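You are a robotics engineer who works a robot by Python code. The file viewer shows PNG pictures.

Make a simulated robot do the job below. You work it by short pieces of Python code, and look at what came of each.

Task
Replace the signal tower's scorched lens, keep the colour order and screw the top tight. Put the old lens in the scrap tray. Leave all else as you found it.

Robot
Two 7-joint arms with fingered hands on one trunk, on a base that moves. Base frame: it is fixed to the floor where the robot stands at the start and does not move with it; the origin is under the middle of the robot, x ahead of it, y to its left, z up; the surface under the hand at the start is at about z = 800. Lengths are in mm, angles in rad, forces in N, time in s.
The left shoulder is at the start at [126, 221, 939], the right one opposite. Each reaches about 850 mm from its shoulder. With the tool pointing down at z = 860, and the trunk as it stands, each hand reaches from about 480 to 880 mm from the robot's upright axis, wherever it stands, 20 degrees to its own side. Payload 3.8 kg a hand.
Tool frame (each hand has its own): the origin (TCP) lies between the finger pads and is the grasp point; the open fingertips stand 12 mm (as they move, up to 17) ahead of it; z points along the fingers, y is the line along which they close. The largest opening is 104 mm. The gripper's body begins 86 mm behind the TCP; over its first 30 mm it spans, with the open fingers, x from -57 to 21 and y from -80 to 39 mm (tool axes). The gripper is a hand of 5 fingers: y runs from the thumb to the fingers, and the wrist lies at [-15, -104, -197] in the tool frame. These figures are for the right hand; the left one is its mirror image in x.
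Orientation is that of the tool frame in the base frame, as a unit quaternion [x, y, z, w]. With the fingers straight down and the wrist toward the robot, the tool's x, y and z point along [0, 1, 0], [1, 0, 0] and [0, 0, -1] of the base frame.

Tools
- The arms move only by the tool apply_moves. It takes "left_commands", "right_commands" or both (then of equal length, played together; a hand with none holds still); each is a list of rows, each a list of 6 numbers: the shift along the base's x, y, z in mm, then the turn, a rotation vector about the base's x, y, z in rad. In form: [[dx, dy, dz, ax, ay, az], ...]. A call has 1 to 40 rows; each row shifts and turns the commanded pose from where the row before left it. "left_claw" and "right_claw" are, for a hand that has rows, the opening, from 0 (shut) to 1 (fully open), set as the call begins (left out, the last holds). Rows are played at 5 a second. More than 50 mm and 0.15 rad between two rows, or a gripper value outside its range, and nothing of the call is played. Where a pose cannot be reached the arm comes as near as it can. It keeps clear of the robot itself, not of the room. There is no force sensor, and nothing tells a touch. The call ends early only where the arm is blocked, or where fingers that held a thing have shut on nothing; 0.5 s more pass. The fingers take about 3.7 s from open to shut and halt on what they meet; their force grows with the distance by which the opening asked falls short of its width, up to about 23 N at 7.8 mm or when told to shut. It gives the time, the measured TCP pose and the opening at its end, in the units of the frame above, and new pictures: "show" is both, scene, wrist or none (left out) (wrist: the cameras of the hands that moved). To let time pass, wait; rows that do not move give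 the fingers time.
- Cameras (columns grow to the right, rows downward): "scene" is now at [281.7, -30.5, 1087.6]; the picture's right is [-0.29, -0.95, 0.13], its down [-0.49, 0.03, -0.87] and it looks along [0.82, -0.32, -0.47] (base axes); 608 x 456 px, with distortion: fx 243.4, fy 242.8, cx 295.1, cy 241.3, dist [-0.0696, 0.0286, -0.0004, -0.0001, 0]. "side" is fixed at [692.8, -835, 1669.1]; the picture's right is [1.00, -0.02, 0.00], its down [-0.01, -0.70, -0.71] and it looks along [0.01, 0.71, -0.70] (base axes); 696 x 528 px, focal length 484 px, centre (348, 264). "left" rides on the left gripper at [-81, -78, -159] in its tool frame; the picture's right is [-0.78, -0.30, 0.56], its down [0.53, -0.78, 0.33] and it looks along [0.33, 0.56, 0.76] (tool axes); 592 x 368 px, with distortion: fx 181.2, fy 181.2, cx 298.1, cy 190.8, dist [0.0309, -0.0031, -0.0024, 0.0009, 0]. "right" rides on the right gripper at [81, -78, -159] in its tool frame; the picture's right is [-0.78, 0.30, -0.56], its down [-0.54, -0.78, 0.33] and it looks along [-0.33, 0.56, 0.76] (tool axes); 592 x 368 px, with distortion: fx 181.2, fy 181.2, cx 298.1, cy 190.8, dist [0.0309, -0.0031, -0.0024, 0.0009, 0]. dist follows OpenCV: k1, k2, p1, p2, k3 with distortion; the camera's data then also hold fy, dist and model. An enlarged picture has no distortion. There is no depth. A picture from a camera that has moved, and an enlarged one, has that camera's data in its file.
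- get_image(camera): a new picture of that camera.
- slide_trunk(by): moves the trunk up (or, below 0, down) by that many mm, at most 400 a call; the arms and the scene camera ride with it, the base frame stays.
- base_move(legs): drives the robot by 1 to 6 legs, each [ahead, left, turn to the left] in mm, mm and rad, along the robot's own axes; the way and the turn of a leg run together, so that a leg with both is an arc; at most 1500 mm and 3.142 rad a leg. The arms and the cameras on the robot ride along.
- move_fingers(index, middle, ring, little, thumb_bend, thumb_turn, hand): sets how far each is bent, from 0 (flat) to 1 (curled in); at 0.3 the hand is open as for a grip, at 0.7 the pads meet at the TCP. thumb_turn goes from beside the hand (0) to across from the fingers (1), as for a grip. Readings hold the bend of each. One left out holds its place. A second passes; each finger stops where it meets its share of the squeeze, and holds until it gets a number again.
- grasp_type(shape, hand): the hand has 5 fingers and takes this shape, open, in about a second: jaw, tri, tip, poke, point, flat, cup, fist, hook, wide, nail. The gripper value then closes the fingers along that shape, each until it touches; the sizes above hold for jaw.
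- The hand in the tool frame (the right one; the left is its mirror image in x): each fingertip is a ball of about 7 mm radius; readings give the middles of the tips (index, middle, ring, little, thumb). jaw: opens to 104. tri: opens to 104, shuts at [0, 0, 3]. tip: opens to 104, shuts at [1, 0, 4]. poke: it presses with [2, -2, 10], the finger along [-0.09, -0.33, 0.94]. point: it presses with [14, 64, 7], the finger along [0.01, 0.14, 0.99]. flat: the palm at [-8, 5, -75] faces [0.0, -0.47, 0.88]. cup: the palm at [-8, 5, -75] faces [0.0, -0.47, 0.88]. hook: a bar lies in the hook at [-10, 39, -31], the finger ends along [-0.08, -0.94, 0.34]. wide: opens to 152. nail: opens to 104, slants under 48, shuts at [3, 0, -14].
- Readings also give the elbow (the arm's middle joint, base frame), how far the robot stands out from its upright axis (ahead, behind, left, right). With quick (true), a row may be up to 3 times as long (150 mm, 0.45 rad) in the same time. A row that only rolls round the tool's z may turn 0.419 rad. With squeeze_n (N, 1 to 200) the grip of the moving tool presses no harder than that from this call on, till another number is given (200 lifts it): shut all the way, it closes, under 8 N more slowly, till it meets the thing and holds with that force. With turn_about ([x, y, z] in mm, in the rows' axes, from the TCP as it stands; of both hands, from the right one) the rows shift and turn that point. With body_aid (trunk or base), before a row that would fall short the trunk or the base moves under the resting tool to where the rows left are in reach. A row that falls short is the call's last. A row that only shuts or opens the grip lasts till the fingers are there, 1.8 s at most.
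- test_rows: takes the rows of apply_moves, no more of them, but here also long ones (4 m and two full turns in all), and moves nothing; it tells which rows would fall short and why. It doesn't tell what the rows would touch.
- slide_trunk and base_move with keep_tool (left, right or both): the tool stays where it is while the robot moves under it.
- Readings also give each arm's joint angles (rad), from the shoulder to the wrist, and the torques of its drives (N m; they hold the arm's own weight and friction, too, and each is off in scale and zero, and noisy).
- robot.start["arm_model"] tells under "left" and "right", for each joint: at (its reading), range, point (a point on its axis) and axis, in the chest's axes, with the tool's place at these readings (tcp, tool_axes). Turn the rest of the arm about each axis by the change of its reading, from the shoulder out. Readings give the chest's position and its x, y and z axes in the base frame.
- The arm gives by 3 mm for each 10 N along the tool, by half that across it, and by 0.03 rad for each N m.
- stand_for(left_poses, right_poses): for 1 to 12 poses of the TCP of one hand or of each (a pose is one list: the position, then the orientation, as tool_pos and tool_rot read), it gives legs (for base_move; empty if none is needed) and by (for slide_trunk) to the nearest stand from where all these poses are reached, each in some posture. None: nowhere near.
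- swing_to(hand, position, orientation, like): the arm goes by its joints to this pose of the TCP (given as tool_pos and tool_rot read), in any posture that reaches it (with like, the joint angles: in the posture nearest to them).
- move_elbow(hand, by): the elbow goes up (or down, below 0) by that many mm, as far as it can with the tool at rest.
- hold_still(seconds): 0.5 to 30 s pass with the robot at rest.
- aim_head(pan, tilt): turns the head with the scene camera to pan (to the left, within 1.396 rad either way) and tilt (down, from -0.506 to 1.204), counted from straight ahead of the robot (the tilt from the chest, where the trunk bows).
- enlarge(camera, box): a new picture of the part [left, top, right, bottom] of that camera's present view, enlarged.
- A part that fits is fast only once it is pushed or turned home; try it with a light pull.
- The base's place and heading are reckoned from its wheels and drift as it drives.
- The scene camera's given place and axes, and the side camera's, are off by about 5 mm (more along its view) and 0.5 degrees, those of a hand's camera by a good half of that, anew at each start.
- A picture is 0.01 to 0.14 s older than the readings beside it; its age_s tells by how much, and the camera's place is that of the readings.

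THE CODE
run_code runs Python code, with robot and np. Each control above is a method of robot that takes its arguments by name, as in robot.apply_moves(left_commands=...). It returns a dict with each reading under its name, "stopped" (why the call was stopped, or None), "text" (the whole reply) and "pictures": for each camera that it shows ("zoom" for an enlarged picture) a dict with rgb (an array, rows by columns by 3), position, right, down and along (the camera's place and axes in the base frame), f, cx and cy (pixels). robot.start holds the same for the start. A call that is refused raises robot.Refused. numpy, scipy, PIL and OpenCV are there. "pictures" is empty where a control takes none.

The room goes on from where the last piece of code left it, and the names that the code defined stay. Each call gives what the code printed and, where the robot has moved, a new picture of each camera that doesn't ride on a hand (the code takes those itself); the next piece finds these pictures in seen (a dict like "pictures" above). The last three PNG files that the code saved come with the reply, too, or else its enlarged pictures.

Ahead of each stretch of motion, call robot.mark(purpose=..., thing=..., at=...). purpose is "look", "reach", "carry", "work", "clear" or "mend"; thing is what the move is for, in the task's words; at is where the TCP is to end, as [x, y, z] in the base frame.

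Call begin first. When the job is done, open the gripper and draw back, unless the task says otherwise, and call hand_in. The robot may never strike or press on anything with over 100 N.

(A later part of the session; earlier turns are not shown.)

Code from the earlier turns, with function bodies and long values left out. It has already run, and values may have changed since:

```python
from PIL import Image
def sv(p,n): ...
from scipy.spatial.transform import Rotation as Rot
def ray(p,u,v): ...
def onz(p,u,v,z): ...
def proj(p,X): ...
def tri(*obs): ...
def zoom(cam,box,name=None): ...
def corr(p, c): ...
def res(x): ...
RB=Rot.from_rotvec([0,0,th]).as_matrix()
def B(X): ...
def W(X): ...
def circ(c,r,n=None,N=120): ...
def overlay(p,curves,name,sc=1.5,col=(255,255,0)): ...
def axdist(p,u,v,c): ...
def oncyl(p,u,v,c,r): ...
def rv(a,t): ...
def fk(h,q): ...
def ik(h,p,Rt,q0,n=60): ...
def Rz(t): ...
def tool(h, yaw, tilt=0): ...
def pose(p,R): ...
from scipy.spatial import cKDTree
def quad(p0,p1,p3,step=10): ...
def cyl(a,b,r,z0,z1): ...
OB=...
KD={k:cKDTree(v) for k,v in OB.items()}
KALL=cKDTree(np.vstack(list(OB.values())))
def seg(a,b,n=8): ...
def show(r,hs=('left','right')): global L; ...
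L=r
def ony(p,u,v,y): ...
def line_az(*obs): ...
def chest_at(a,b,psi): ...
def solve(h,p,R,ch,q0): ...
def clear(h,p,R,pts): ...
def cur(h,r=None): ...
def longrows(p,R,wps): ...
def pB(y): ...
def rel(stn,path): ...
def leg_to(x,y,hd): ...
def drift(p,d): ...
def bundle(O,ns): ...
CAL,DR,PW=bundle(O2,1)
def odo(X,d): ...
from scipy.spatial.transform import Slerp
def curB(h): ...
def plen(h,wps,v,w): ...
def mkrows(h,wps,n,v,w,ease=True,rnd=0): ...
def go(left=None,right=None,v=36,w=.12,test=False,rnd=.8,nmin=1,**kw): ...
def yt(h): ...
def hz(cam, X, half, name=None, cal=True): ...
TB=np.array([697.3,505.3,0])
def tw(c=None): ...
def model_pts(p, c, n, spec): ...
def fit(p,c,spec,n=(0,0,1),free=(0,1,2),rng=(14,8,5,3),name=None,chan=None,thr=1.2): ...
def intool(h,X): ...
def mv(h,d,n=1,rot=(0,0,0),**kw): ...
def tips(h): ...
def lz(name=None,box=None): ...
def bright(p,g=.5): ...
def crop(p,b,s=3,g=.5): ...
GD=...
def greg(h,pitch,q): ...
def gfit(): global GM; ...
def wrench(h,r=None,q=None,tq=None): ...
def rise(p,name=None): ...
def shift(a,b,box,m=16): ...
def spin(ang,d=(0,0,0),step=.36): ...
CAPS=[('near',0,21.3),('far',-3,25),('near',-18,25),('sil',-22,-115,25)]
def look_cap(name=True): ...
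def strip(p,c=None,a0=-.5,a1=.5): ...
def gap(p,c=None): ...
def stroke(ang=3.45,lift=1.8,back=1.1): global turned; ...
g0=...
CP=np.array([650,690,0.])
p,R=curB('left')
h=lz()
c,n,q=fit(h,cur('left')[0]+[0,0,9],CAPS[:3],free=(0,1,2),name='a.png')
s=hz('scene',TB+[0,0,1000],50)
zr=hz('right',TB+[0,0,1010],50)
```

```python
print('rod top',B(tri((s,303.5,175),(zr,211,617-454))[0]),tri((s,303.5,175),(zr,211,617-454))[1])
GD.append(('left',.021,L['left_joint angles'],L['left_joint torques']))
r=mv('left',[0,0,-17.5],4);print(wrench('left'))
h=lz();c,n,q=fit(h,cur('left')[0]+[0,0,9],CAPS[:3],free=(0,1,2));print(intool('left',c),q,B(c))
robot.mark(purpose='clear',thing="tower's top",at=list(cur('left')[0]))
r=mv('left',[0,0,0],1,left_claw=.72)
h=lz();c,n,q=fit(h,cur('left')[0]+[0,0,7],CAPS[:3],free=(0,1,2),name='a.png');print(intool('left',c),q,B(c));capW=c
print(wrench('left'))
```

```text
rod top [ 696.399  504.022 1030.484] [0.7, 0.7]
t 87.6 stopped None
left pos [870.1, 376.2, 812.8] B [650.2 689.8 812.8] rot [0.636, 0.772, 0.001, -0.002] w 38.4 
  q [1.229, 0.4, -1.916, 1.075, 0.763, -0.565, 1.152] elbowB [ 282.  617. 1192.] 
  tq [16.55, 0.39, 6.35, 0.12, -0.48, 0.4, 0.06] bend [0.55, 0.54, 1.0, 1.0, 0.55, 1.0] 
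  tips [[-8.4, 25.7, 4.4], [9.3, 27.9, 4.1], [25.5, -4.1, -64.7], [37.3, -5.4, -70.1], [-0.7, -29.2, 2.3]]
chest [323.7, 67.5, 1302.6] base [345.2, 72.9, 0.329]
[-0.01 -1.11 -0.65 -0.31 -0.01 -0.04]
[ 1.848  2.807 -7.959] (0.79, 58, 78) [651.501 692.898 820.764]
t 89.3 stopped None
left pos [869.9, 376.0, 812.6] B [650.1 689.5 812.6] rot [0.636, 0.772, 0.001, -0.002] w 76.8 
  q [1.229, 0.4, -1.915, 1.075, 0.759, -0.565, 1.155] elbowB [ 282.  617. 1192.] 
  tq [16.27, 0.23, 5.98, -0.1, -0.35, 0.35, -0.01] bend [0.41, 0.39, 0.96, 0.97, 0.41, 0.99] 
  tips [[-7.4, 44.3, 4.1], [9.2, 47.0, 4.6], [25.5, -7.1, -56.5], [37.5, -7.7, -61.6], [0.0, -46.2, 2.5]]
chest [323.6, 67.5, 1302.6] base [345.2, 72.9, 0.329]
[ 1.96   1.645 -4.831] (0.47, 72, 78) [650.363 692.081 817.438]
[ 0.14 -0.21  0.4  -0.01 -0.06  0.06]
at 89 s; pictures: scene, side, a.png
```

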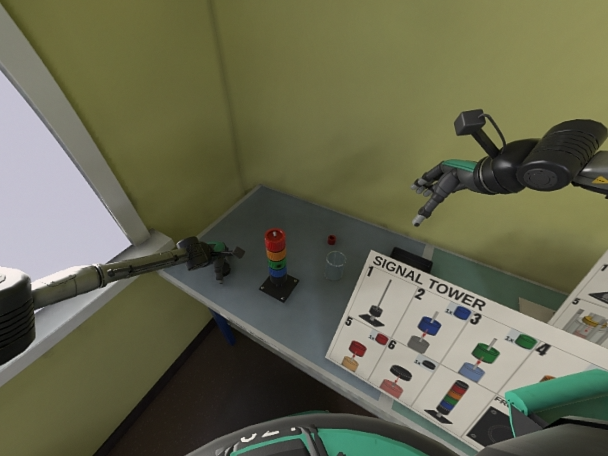

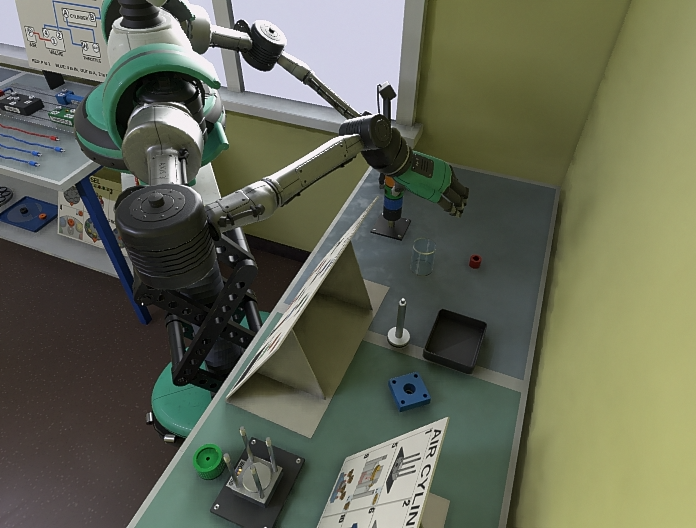

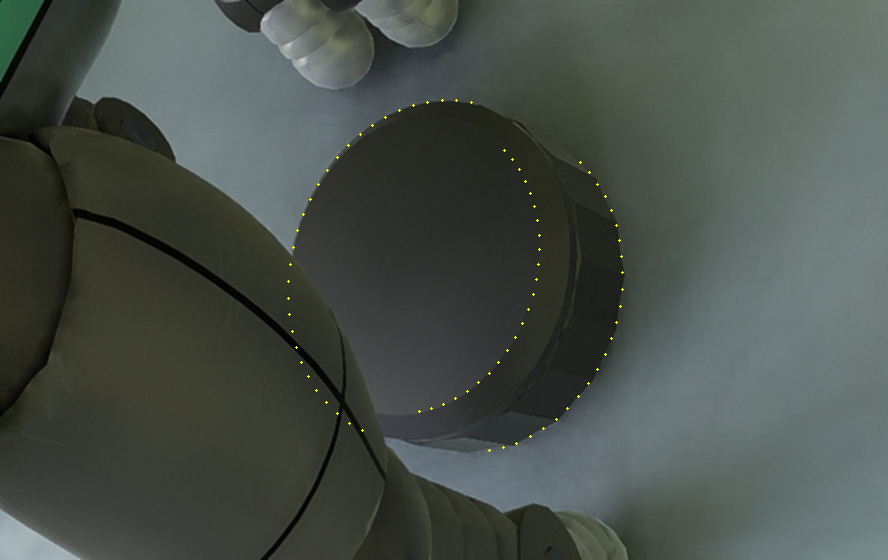

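```python
GD.append(('left',.021,L['left_joint angles'],L['left_joint torques']))
AL=np.array([695,505.4,0]);RS=tool('left',.25,.7)
PS=AL+[0,0,966]-RS@[0,0,3.5]
robot.mark(purpose='reach',thing="orange lens with the red lens on it",at=list(W(PS)))
p,R=curB('left');ap=Rz(.25)@[0,1,0]
r=go(left=[(p+[0,0,45],R),(PS+ap*110+[0,0,5],RS),(PS+ap*22,RS)],v=30,left_claw=.76)
TW=[('full',0,24.6),('sil',-4,-100,25),('near',-35.3,25),('near',-70.6,25)]
h=hz('left',AL+[0,0,990],85)
for fr in [(0,1),(0,1,2)]:
    c,n,q=fit(h,W(AL+[0,0,1017.3]),TW,free=fr,name='a.png');print(B(c),q,intool('left',c))
s=hz('scene',TB+[0,20,1000],55,'b.png');zr=hz('right',TB+[0,0,1000],60,'c.png')
```

```text
t 92.3 stopped None
left pos [841.3, 214.0, 969.6] B [687.9 529.5 969.6] rot [0.716, 0.609, -0.262, 0.22] w 79.5 
  q [1.236, 0.586, -1.609, 1.396, 1.923, -0.49, 0.178] elbowB [ 240.  645. 1211.] 
  tq [15.98, 0.86, 7.88, 1.79, 0.24, 0.8, -0.01] bend [0.4, 0.4, 0.95, 0.97, 0.4, 0.99] 
  tips [[-7.9, 45.8, 4.5], [9.9, 45.9, 3.6], [24.4, -7.5, -54.5], [37.5, -7.7, -61.6], [-0.3, -47.5, 2.7]]
chest [323.7, 67.5, 1302.3] base [345.2, 72.9, 0.329]
[ 696.414  502.36  1017.3  ] (0.64, 136, 172) [-52.376   1.479 -18.329]
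[ 695.452  502.751 1019.761] (0.4, 160, 172) [-53.487   0.63  -20.605]
at 92 s; pictures: scene, side, a.png, b.png, c.png
```

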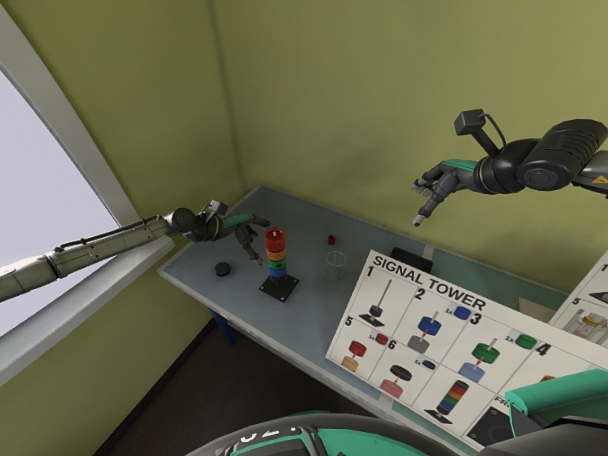

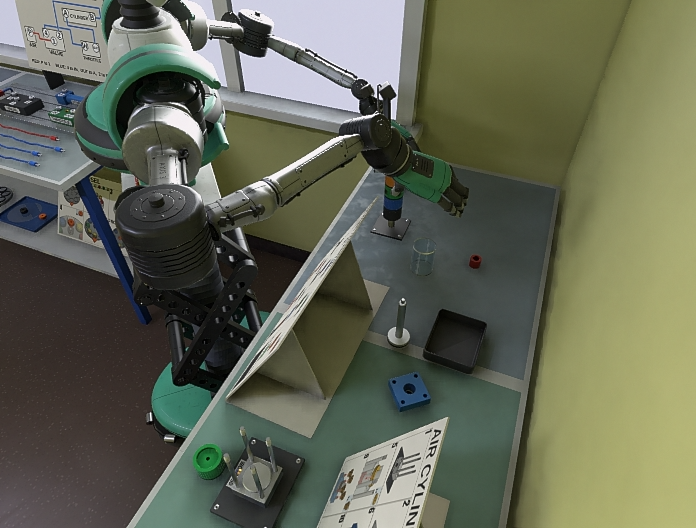

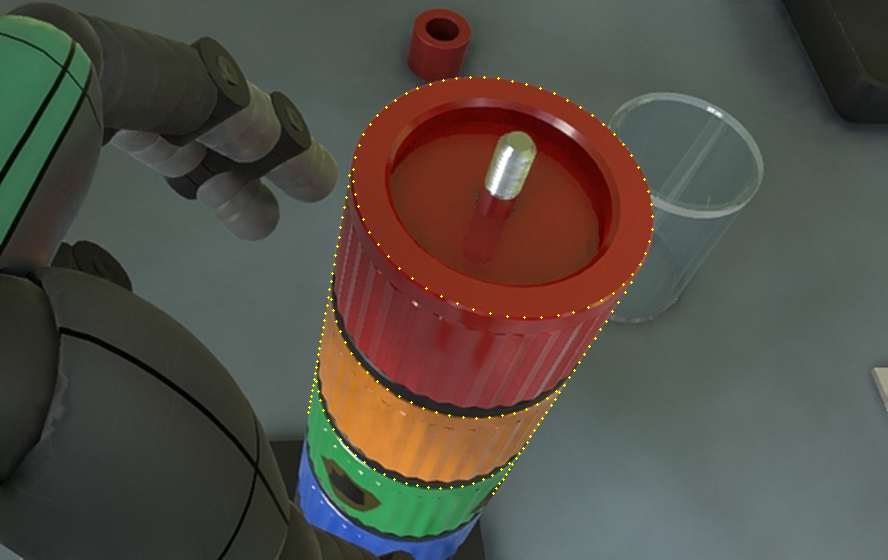

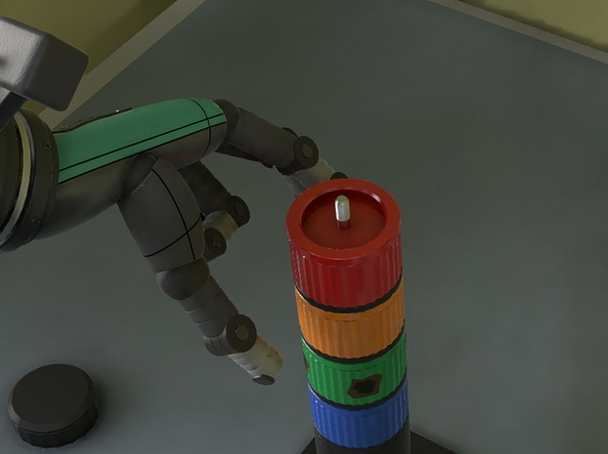

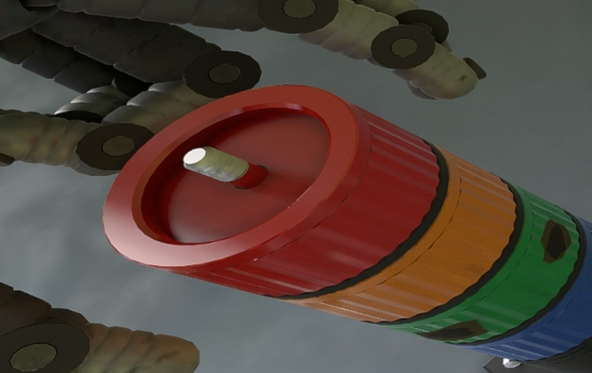

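```python
for a,b in [((238,210),(222,73)),((214,242),(114,146))]:
    X,e=tri((s,*a),(zr,*b));t=intool('left',X);ax=np.array([-np.sin(.7),0,-np.cos(.7)]);d=t-[0,0,3.5];print(t,e,'h',d@ax,'radial',np.linalg.norm(d-ax*(d@ax)))
```

```text
[ 21.731  27.094 -33.897] [0.3, 0.3] h 14.603479238041174 radial 48.90410186718341
[ 18.13   -0.117 -37.855] [0.2, 0.2] h 19.950749851189133 radial 40.50850374768949
at 92 s; pictures: none, as the robot has not moved
```

```python
GD.append(('left',.021,L['left_joint angles'],L['left_joint torques']));gfit()
r=mv('left',[5.9,-23,-.5],2)
SBOX=None
pl=robot.get_image(camera='left')['pictures']['left'];u,v=proj(pl,W(AL+[0,0,995]))[0];SBOX=[u-85,v-53,u+85,v+53];print(SBOX)
ha=lz(box=SBOX);c,n,q=fit(ha,W([695.4,503,1019.7]),TW);print(B(c),q,intool('left',c))
r=mv('left',[0,0,0],1,left_claw=0);print(wrench('left'))
hb=lz(box=SBOX);c,n,q=fit(hb,c,TW,name='a.png');print(B(c),q,intool('left',c));stack_seat=intool('left',c);stack_pose=curB('left')
s=hz('scene',TB+[0,20,1000],55,'b.png');zr=hz('right',TB+[0,0,1000],60,'c.png')
```

```text
t 93.2 stopped None
left pos [836.9, 188.9, 966.6] B [693.8 504.7 966.6] rot [0.716, 0.609, -0.262, 0.22] w 79.5 
  q [1.279, 0.557, -1.688, 1.431, 1.885, -0.424, 0.274] elbowB [ 250.  646. 1218.] 
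  tq [15.94, 0.21, 7.88, 1.22, 0.24, 0.9, -0.05] bend [0.4, 0.4, 0.95, 0.97, 0.4, 0.99] 
  tips [[-7.9, 45.8, 4.5], [9.9, 45.9, 3.6], [24.4, -7.5, -54.5], [37.5, -7.7, -61.6], [-0.3, -47.5, 2.7]]
chest [324.8, 67.5, 1299.9] base [345.2, 72.8, 0.329]
[np.float64(217.68164574617936), np.float64(155.95494013802235), np.float64(387.68164574617936), np.float64(261.9549401380224)]
[ 695.322  503.214 1018.855] (0.46, 132, 172) [-34.945   0.885 -38.897]
t 95.7 stopped None
left pos [837.1, 189.2, 966.7] B [693.9 505.  966.7] rot [0.716, 0.609, -0.261, 0.221] w 39.5 
  q [1.283, 0.557, -1.691, 1.431, 1.888, -0.422, 0.272] elbowB [ 249.  642. 1218.] 
  tq [15.88, 0.61, 8.01, 1.34, 0.21, 0.71, -0.04] bend [0.54, 0.54, 0.98, 0.99, 0.55, 1.0] 
  tips [[-8.6, 26.5, 3.5], [8.5, 28.5, 3.5], [24.8, -7.6, -60.0], [36.3, -8.5, -65.4], [-0.2, -29.0, 2.8]]
chest [325.0, 67.5, 1300.0] base [345.2, 72.9, 0.329]
[ 0.34 -1.15 -0.79 -0.05 -0.01 -0.  ]
[ 694.692  503.627 1019.405] (0.63, 126, 172) [-35.051   0.361 -39.391]
at 96 s; pictures: scene, side, a.png, b.png, c.png
```

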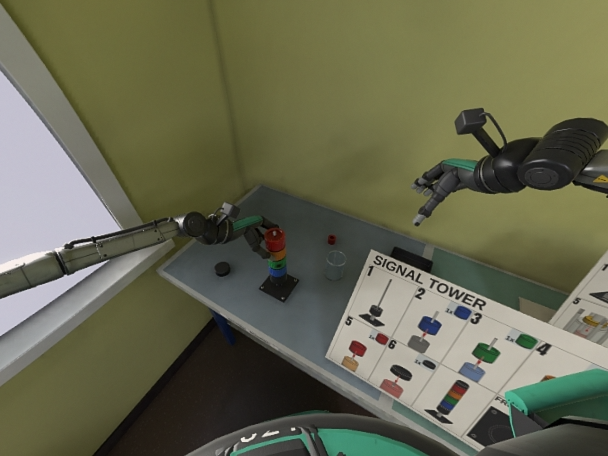

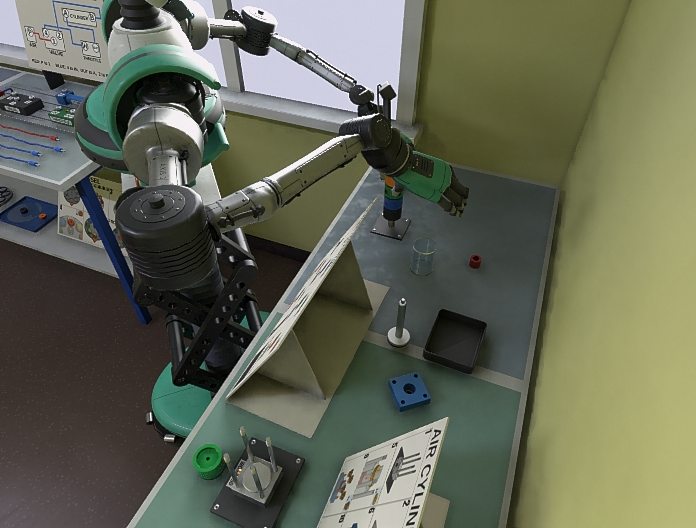

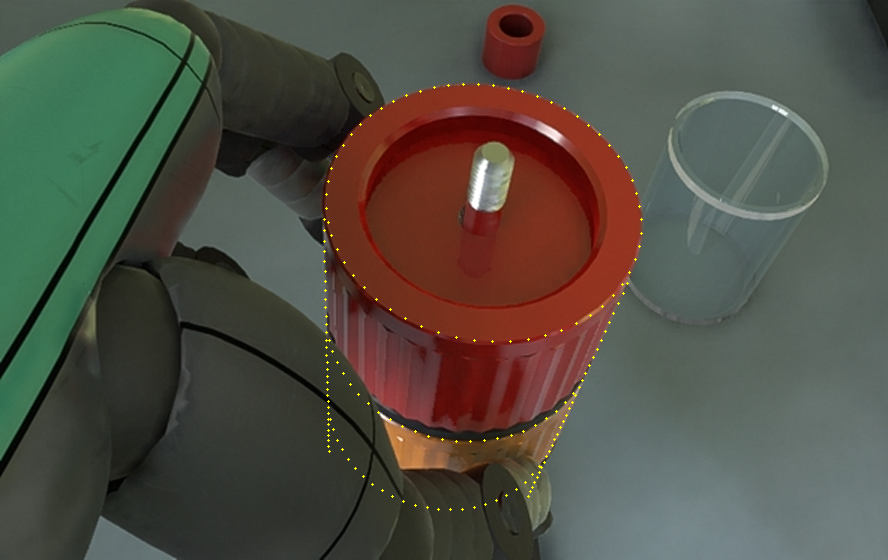

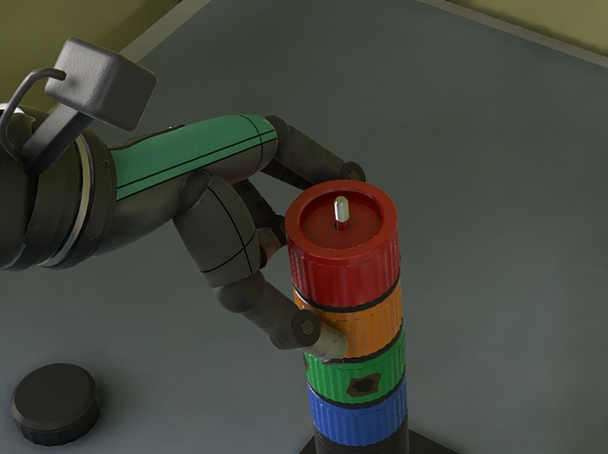

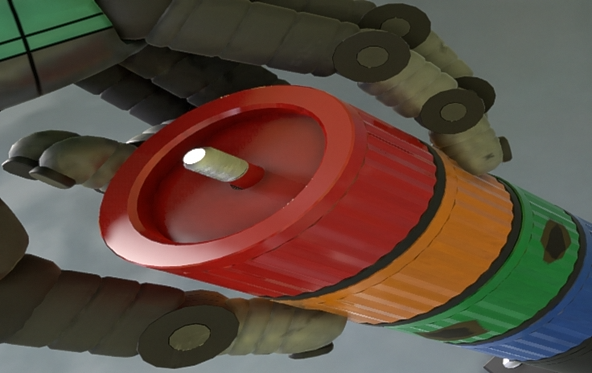

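```python
robot.mark(purpose='carry',thing="orange and red lenses, off the rod",at=list(cur('left')[0]+[0,0,95]))
r=mv('left',[0,0,45],6);print(wrench('left'))
TWR=[('full',0,24.6),('sil',-4,-55,25),('near',-35.3,25)]
h=lz(box=SBOX);c,n,q=fit(h,cur('left')[0]+cur('left')[1]@stack_seat,TWR,name='a.png');print(B(c),q,intool('left',c))
s=hz('scene',TB+[0,20,1020],55,'b.png');zr=hz('right',TB+[0,0,1020],60,'c.png')
```

```text
t 97.3 stopped None
left pos [838.1, 189.7, 1013.9] B [ 694.6  505.9 1013.9] rot [0.716, 0.609, -0.261, 0.221] w 38.9 
  q [1.377, 0.59, -1.688, 1.51, 1.848, -0.471, 0.393] elbowB [ 242.  652. 1238.] 
  tq [16.3, 0.76, 9.17, 1.05, 0.28, 1.0, -0.05] bend [0.55, 0.54, 1.0, 1.0, 0.55, 1.0] 
  tips [[-8.6, 26.5, 3.5], [8.5, 28.5, 3.5], [24.9, -5.5, -65.4], [37.4, -6.9, -70.9], [-0.2, -29.0, 2.8]]
chest [325.0, 67.6, 1300.0] base [345.2, 72.9, 0.329]
[-0.02 -1.32 -1.84 -0.1  -0.14  0.13]
[ 697.203  503.586 1066.996] (0.53, 100, 118) [-36.303   1.879 -38.854]
at 97 s; pictures: scene, side, a.png, b.png, c.png
```

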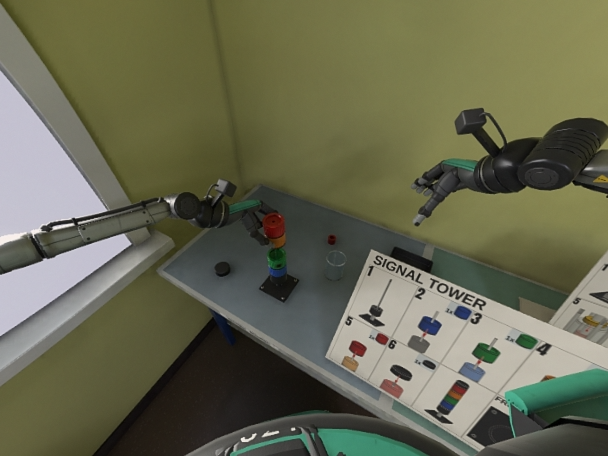

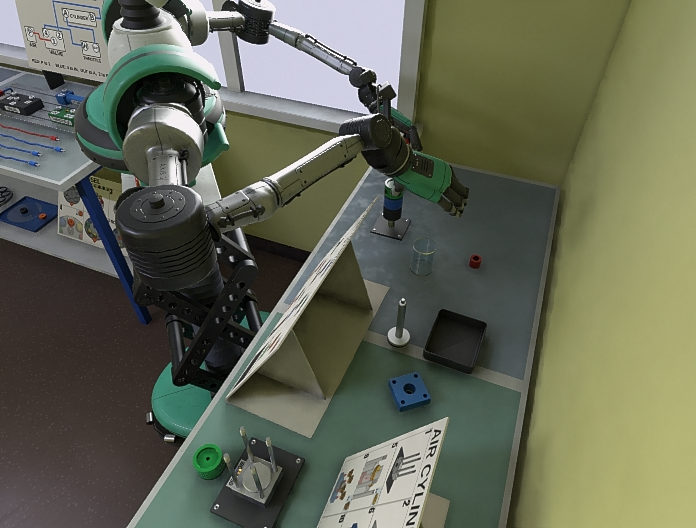

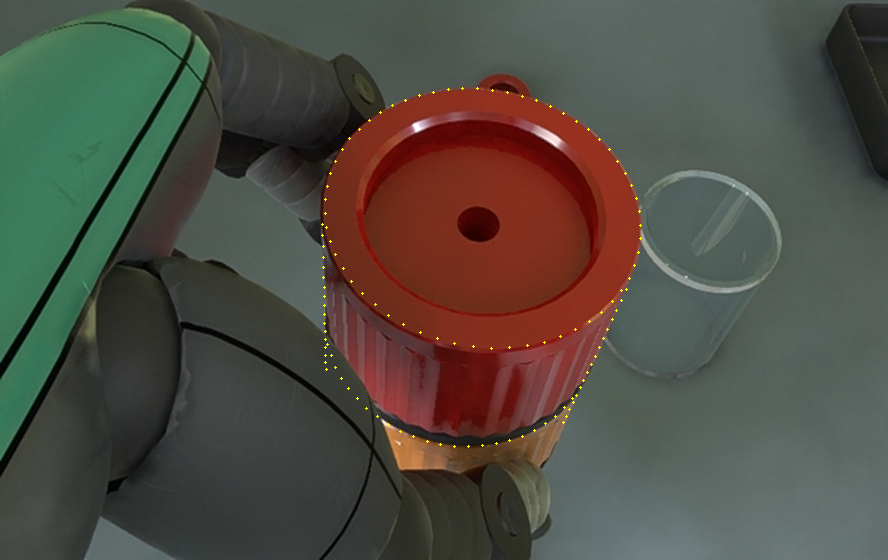

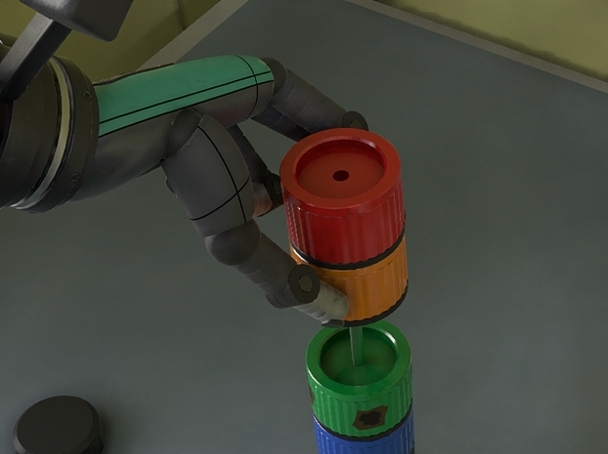

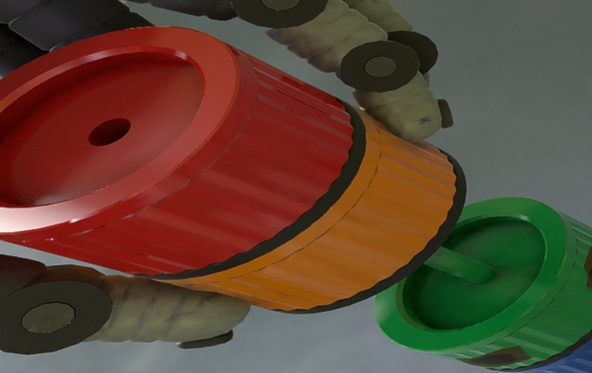

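```python
r=mv('left',[0,0,33],4);print(wrench('left'))
REF=dict(pose=curB('left'),L=L,left=lz(box=SBOX),leftfull=robot.get_image(camera='left')['pictures']['left'],leftlow=hz('left',AL+[0,0,900],60),scene=hz('scene',TB+[0,0,1020],55),right=hz('right',TB+[0,0,1020],70))
print('right fit',B(fit(REF['right'],W(TB+[0,0,947.5]),[('near',0,24.6),('sil',-4,-60,25),('near',-35.3,25)],free=(0,1))[0]))
p,R=curB('left');PK=np.array([640,690,1075.])
robot.mark(purpose='carry',thing="orange and red lenses, held aside",at=list(W(PK)))
r=go(left=[(p+[0,0,32],R),(PK,tool('left',.45,.7))],v=20,rnd=.5)
h=lz(box=SBOX);c,n,q=fit(h,cur('left')[0]+cur('left')[1]@stack_seat,TWR,name='a.png');print(B(c),q,intool('left',c))
Image.fromarray(np.vstack([REF['scene']['rgb'][:,:592],REF['leftlow']['rgb']])).save('b.png')
z=hz('left',AL+[0,0,960],80,'c.png')
```

```text
t 98.5 stopped None
left pos [838.2, 190.4, 1046.5] B [ 694.4  506.6 1046.5] rot [0.715, 0.609, -0.262, 0.221] w 39.3 
  q [1.445, 0.614, -1.693, 1.553, 1.857, -0.501, 0.442] elbowB [ 240.  656. 1259.] 
  tq [16.74, -0.13, 9.05, 0.86, 0.11, 0.98, 0.01] bend [0.55, 0.54, 1.0, 1.0, 0.55, 1.0] 
  tips [[-8.3, 27.2, 4.5], [8.5, 28.5, 3.5], [24.9, -5.5, -65.4], [37.4, -6.9, -70.9], [-0.2, -29.0, 2.8]]
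chest [323.3, 66.7, 1300.7] base [345.2, 72.8, 0.329]
[-1.23  0.23 -0.41 -0.05  0.32 -0.21]
right fit [695.77  507.035 947.5  ]
t 101.7 stopped None
left pos [861.7, 380.6, 1074.2] B [ 640.7  690.5 1074.2] rot [0.649, 0.679, -0.236, 0.249] w 39.3 
  q [1.405, 0.845, -1.536, 1.363, 2.084, -0.677, 0.147] elbowB [ 174.  673. 1261.] 
  tq [16.64, 1.51, 8.53, 1.06, 0.39, 0.91, 0.03] bend [0.55, 0.54, 1.0, 1.0, 0.55, 1.0] 
  tips [[-8.3, 27.2, 4.5], [8.5, 28.5, 3.5], [24.9, -5.5, -65.4], [37.4, -6.9, -70.9], [-0.2, -29.0, 2.8]]
chest [324.8, 66.7, 1300.6] base [345.2, 72.9, 0.329]
[ 641.624  688.646 1127.561] (0.51, 87, 118) [-35.98    0.111 -39.46 ]
at 102 s; pictures: scene, side, a.png, b.png, c.png
```

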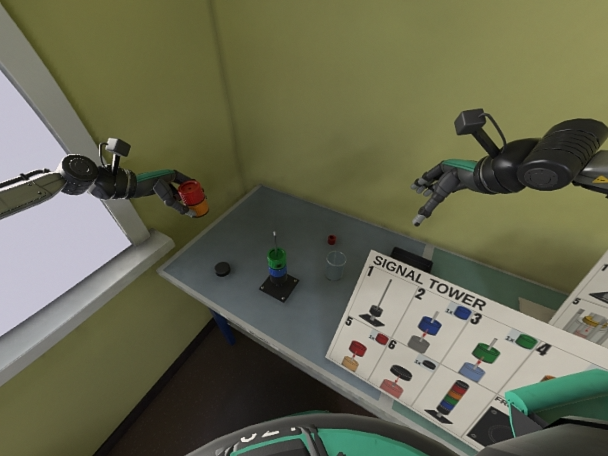

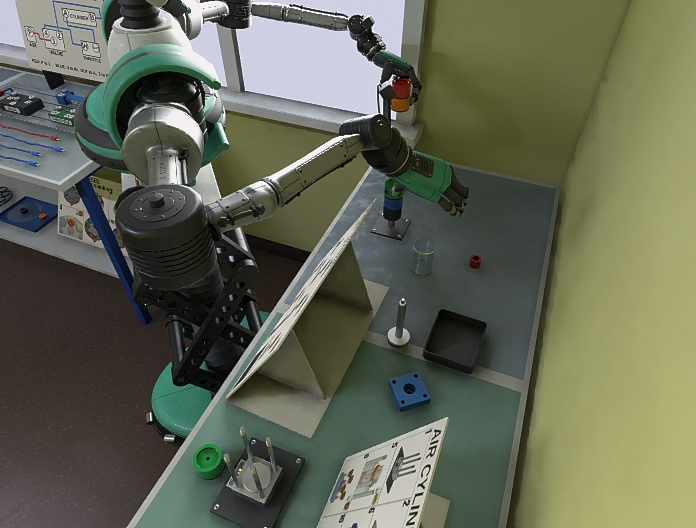

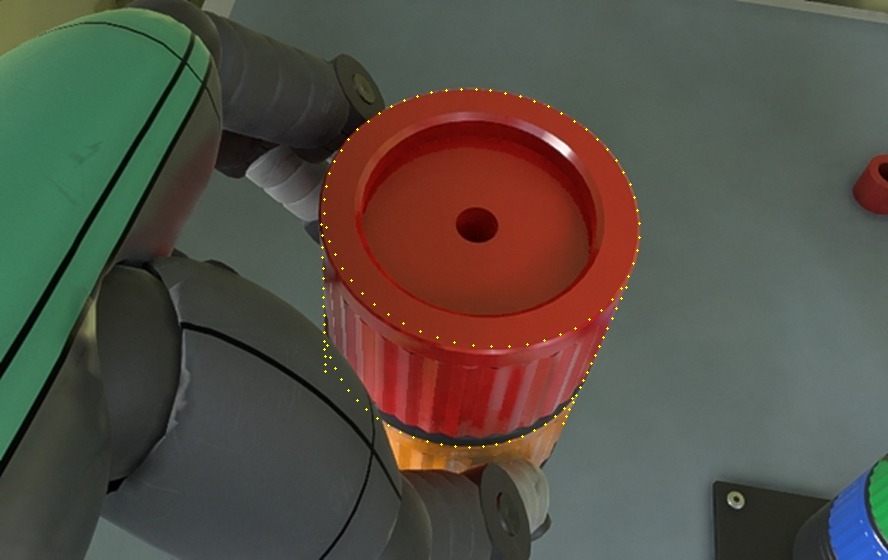

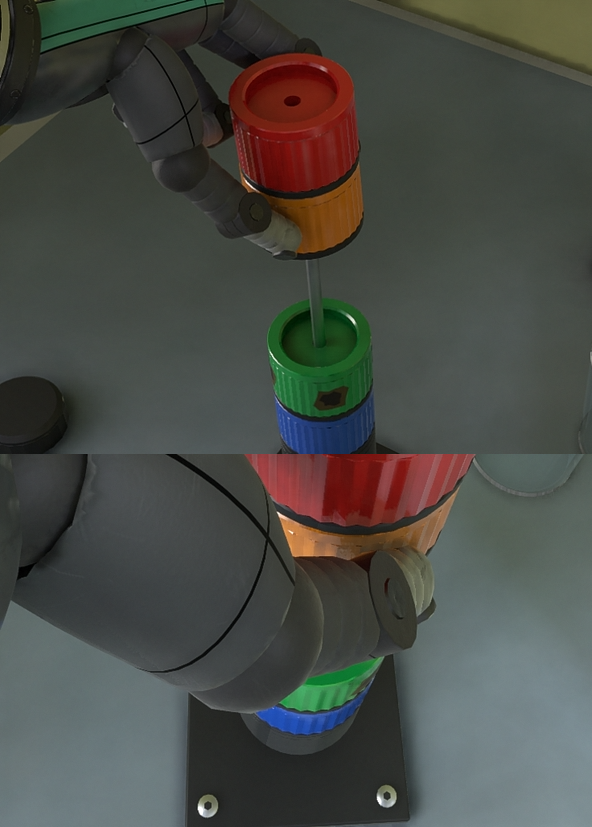

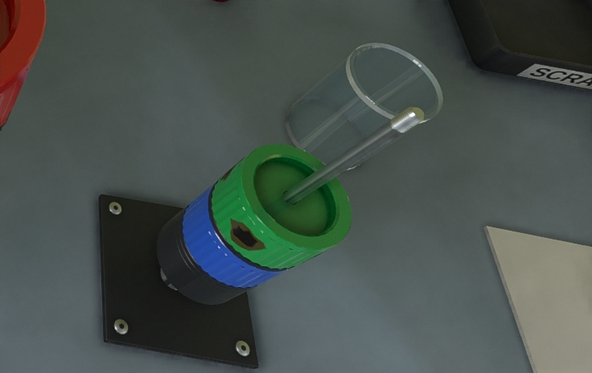

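```python
def set_obst(d):
    global KALL,KD
    f=lambda V:np.array([B(odo(W(x),d)) for x in V])
    O={k:f(v) for k,v in OB.items()};KD={k:cKDTree(v) for k,v in O.items()};KALL=cKDTree(np.vstack(list(O.values())))
OB['board2']=quad([825,-143,800],[825,-570,800],[973,-143,1062]);OB['piston']=np.vstack([cyl(827,150,8,800,933),cyl(827,150,25,800,820)])
set_obst(DR[0])
HP=np.array([[8,46,3,9],[-9,46,3,9],[0,-47,3,9],[8,55,-30,10],[-9,55,-30,10],[0,-52,-30,11],[0,-48,-60,18],[-28,27,-34,10],[-25,0,-38,10],[-42,25,-45,10],[-37,0,-48,10],[5,30,-70,18],[-40,25,-72,18],[5,-10,-100,19],[-38,-10,-100,20],[-15,-45,-120,38],[-15,-71,-153,45],[-15,-104,-197,58],[81,-78,-159,28]],float)
def pathclear(h,wps,n=6):
    p,R=curB(h);q=L[h+'_joint angles'];ch=(B(L['chest position']),RB.T@np.array(L['chest axes']).T);hp=HP.copy()
    if h=='left': hp[:,0]*=-1
    for P,Q in wps:
        sl=Slerp([0,1],Rot.from_matrix([R,Q]));best=(1e9,);okk=True
        for t in np.linspace(0,1,n+1)[1:]:
            pp=p+(np.array(P)-p)*t;RR=sl(t).as_matrix();q,ok,pts=solve(h,pp,RR,ch,q);okk&=ok
            X=np.vstack([pp+hp[:,:3]@RR.T,seg(pts[3],pts[5],12),pts[3]]);rad=np.r_[hp[:,3],[38]*12,70]
            for k,kd in KD.items():
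                d=kd.query(X)[0]-rad
                if d.min()<best[0]: best=(round(d.min()),k,int(d.argmin()))
        print(np.round(P),okk,best,q.round(1),pts[3].round(0));p,R=np.array(P,float),Q
AR=np.array([696,505.8,0]);TL=.5;RG=tool('right',.2,TL);apr=Rz(.2)@[0,-1,0]
PG=AR+[0,0,936.5]-RG@[0,0,3.5]
wps=[([715,440,1085],RG),(PG+apr*42+[0,0,35],RG),(PG+apr*20,RG)]
pathclear('right',wps)
robot.mark(purpose='reach',thing="scorched green lens",at=list(W(PG)))
r=robot.grasp_type(shape='tri',hand='right');L=r
r=go(right=wps,v=30,right_claw=.76)
TG=[('full',0,24.6),('sil',-4,-65,25),('near',-35.3,25),('near',-70.6,25)]
h=hz('right',AR+[0,0,950],80)
for fr in [(0,1),(0,1,2)]:
    c,n,q=fit(h,W(AR+[0,0,947.5]),TG,free=fr,name='a.png');print(B(c),q,intool('right',c))
overlay(h,[tips('right')],'b.png',col=(255,0,0))
s=hz('scene',TB+[0,-20,980],55,'c.png')
```

```text
[ 715  440 1085] True (46, 'board', 2) [ 1.5  1.  -1.6  2.2 -2.5  1.3 -1. ] [ 738.    2. 1276.]
[705. 463. 975.] True (68, 'board', 16) [ 1.3  0.9 -1.7  2.1 -2.8  1.2 -0.9] [ 735.   39. 1228.]
[700. 485. 940.] True (64, 'board', 26) [ 1.2  0.8 -1.7  1.9 -2.8  1.1 -0.8] [ 729.   66. 1210.]
t 106.3 stopped None
right pos [830.2, 168.3, 940.2] B [695.8 483.1 940.2] rot [0.752, 0.611, 0.192, -0.158] w 78.4 
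  q [1.21, 0.757, -1.738, 1.957, -2.838, 1.154, -0.846] elbowB [ 731.   69. 1205.] 
  tq [12.22, 1.98, 7.25, 3.2, -0.91, -0.1, 0.09] bend [0.4, 0.39, 0.95, 0.96, 0.41, 0.99] 
  tips [[8.8, 45.7, 3.9], [-8.4, 46.9, 4.8], [-24.9, -7.6, -55.7], [-36.7, -7.8, -61.6], [0.6, -47.5, 3.4]]
chest [324.9, 66.7, 1300.7] base [345.2, 72.9, 0.329]
[696.149 504.091 947.5  ] (1.03, 94, 148) [21.496  4.493  3.466]
[697.341 504.898 942.592] (0.48, 139, 148) [19.619  5.838  8.03 ]
at 106 s; pictures: scene, side, a.png, b.png, c.png
```

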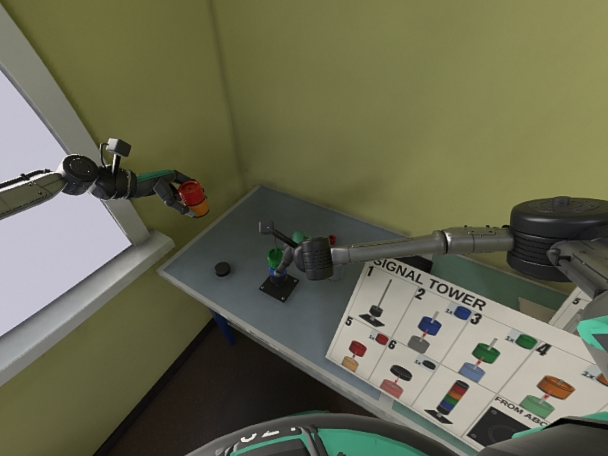

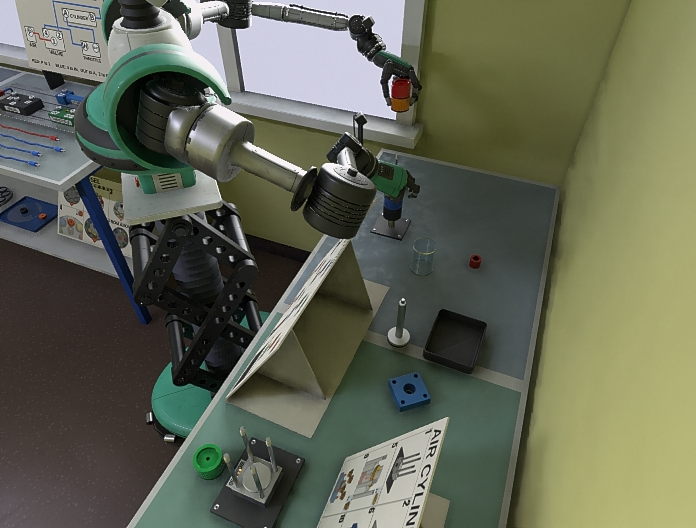

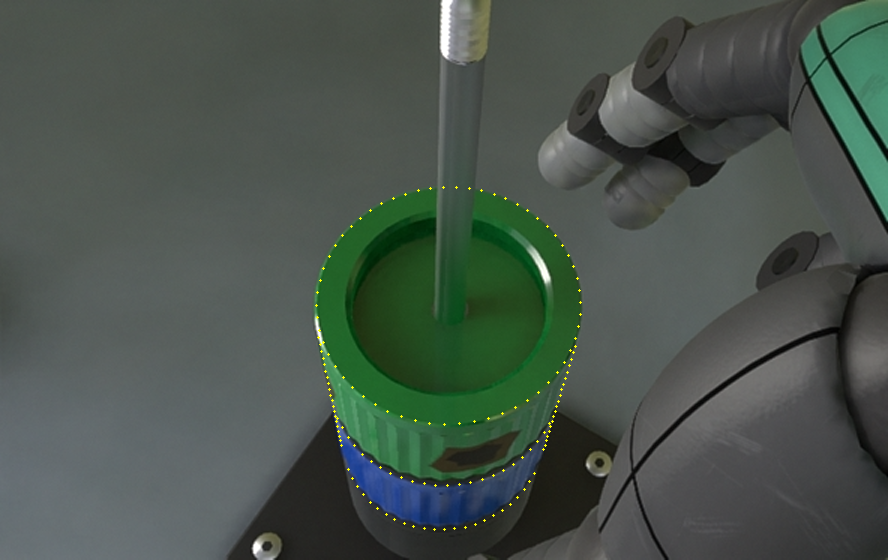

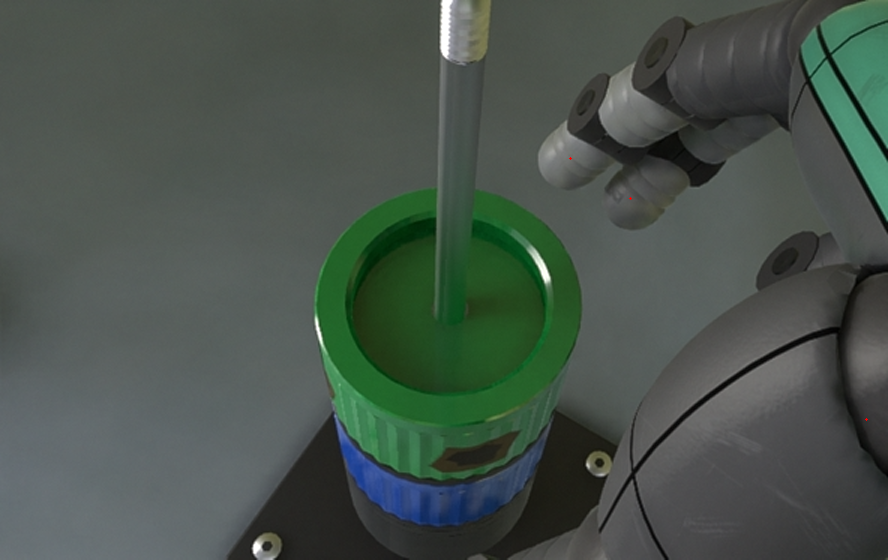

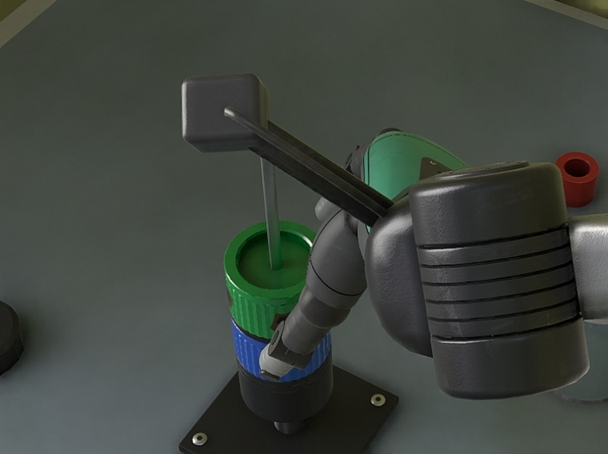

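```python
GD.append(('right',.021,L['right_joint angles'],L['right_joint torques']));gfit()
z=hz('left',AL+[0,-10,950],60)
c,n,q=fit(z,W(AR+[0,0,947.5]),TG,free=(0,1,2));print(B(c),q)
overlay(z,[tips('right'),circ(c,24.6)],'a.png',col=(255,0,0))
print([B(t).round(1) for t in tips('right')])
print(robot.test_rows(right_commands=[[*map(float,W([1,20,-1])),0,0,0],[0,0,120,0,0,0]])['text'])
```

```text
[697.2   502.596 948.041] (0.27, 127, 148)
[array([738.7, 501.6, 940.9]), array([742.8, 487.5, 931.8]), array([698.2, 433.9, 977. ]), array([700.7, 421. , 976.5]), array([648.8, 475.7, 937.7])]
every row is in reach
right fingertips at the last pose, as now bent (base frame): [[889.0, 186.0, 1059.0], [887.0, 170.0, 1051.0], [825.0, 139.0, 1096.0], [822.0, 126.0, 1095.0], [797.0, 197.0, 1056.0]]
at 106 s; pictures: scene, side, a.png
```

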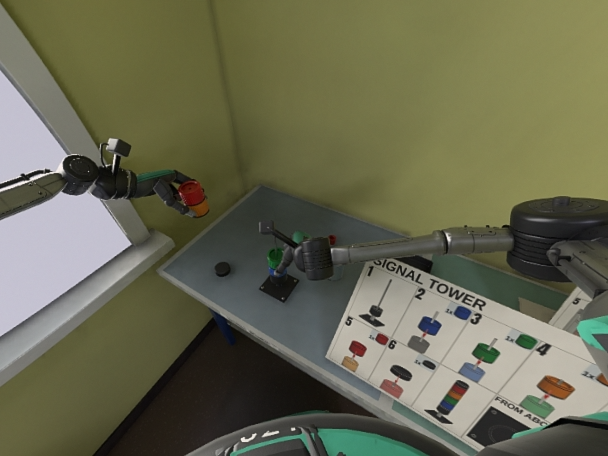

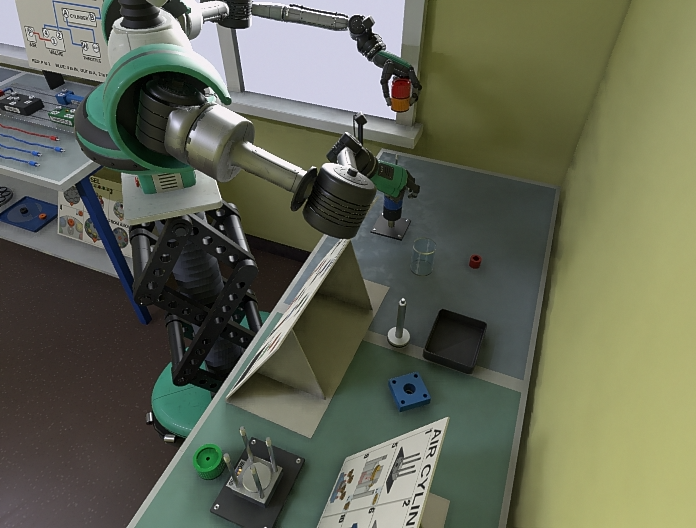

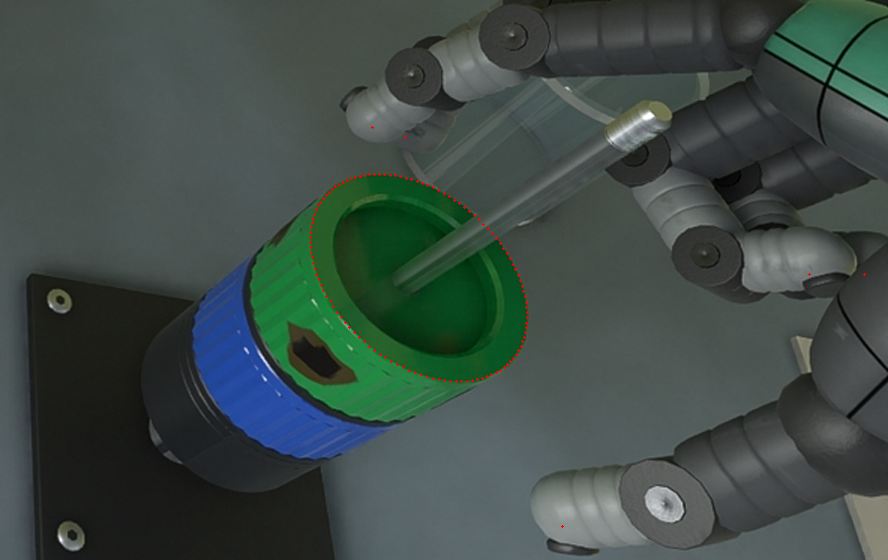

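```python
r=mv('right',[0.3,19.7,-2],2)
pr=robot.get_image(camera='right')['pictures']['right'];u,v=proj(pr,W(AR+[0,0,945]))[0];GBOX=[u-72,v-45,u+72,v+45];print(GBOX)
r=mv('right',[0,0,0],1,right_claw=0);print(wrench('right'),yt('right'))
def rz(name=None): return corr(zoom('right',GBOX,name),CAL['right'])
G0=rz();c,n,q=fit(G0,W([697,505,944]),TG,name='a.png');print(B(c),q,intool('right',c));green_seat=intool('right',c);green_pose=curB('right')
z=hz('left',AL+[0,-10,950],60,'b.png');s=hz('scene',TB+[0,-20,980],55,'c.png')
```

```text
t 107.2 stopped None
right pos [839.6, 185.6, 938.9] B [697.6 502.7 938.9] rot [0.752, 0.611, 0.191, -0.157] w 78.4 
  q [1.211, 0.695, -1.726, 1.887, -2.817, 1.148, -0.859] elbowB [ 724.   81. 1205.] 
  tq [12.44, 1.68, 7.33, 3.09, -0.93, -0.15, 0.09] bend [0.4, 0.39, 0.95, 0.96, 0.41, 0.99] 
  tips [[8.8, 45.7, 3.9], [-8.4, 46.9, 4.8], [-24.9, -7.6, -55.7], [-36.7, -7.8, -61.6], [0.6, -47.5, 3.4]]
chest [324.9, 66.9, 1300.7] base [345.2, 72.9, 0.329]
[np.float64(221.60061856179317), np.float64(176.64085849538912), np.float64(365.60061856179317), np.float64(266.6408584953891)]
t 109.7 stopped None
right pos [839.4, 185.4, 939.0] B [697.5 502.4 939. ] rot [0.752, 0.611, 0.192, -0.158] w 38.1 
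  q [1.211, 0.695, -1.726, 1.888, -2.817, 1.148, -0.859] elbowB [ 724.   81. 1205.] 
  tq [13.05, 1.63, 7.02, 3.06, -0.79, -0.2, 0.04] bend [0.55, 0.56, 0.99, 0.99, 0.55, 1.0] 
  tips [[8.8, 26.9, 4.9], [-8.9, 25.5, 3.5], [-25.2, -7.5, -61.0], [-36.2, -8.6, -66.3], [0.4, -31.3, 3.4]]
chest [324.9, 66.7, 1300.7] base [345.2, 72.9, 0.329]
[-3.22 -1.18 -2.96  0.23  0.63 -0.32] (array([697.5, 502.4, 939. ]), np.float64(0.201), array([0.003, 0.502, 0.001]))
[696.565 505.296 943.593] (0.6, 113, 148) [ 4.83  -0.369 -2.585]
at 110 s; pictures: scene, side, a.png, b.png, c.png
```

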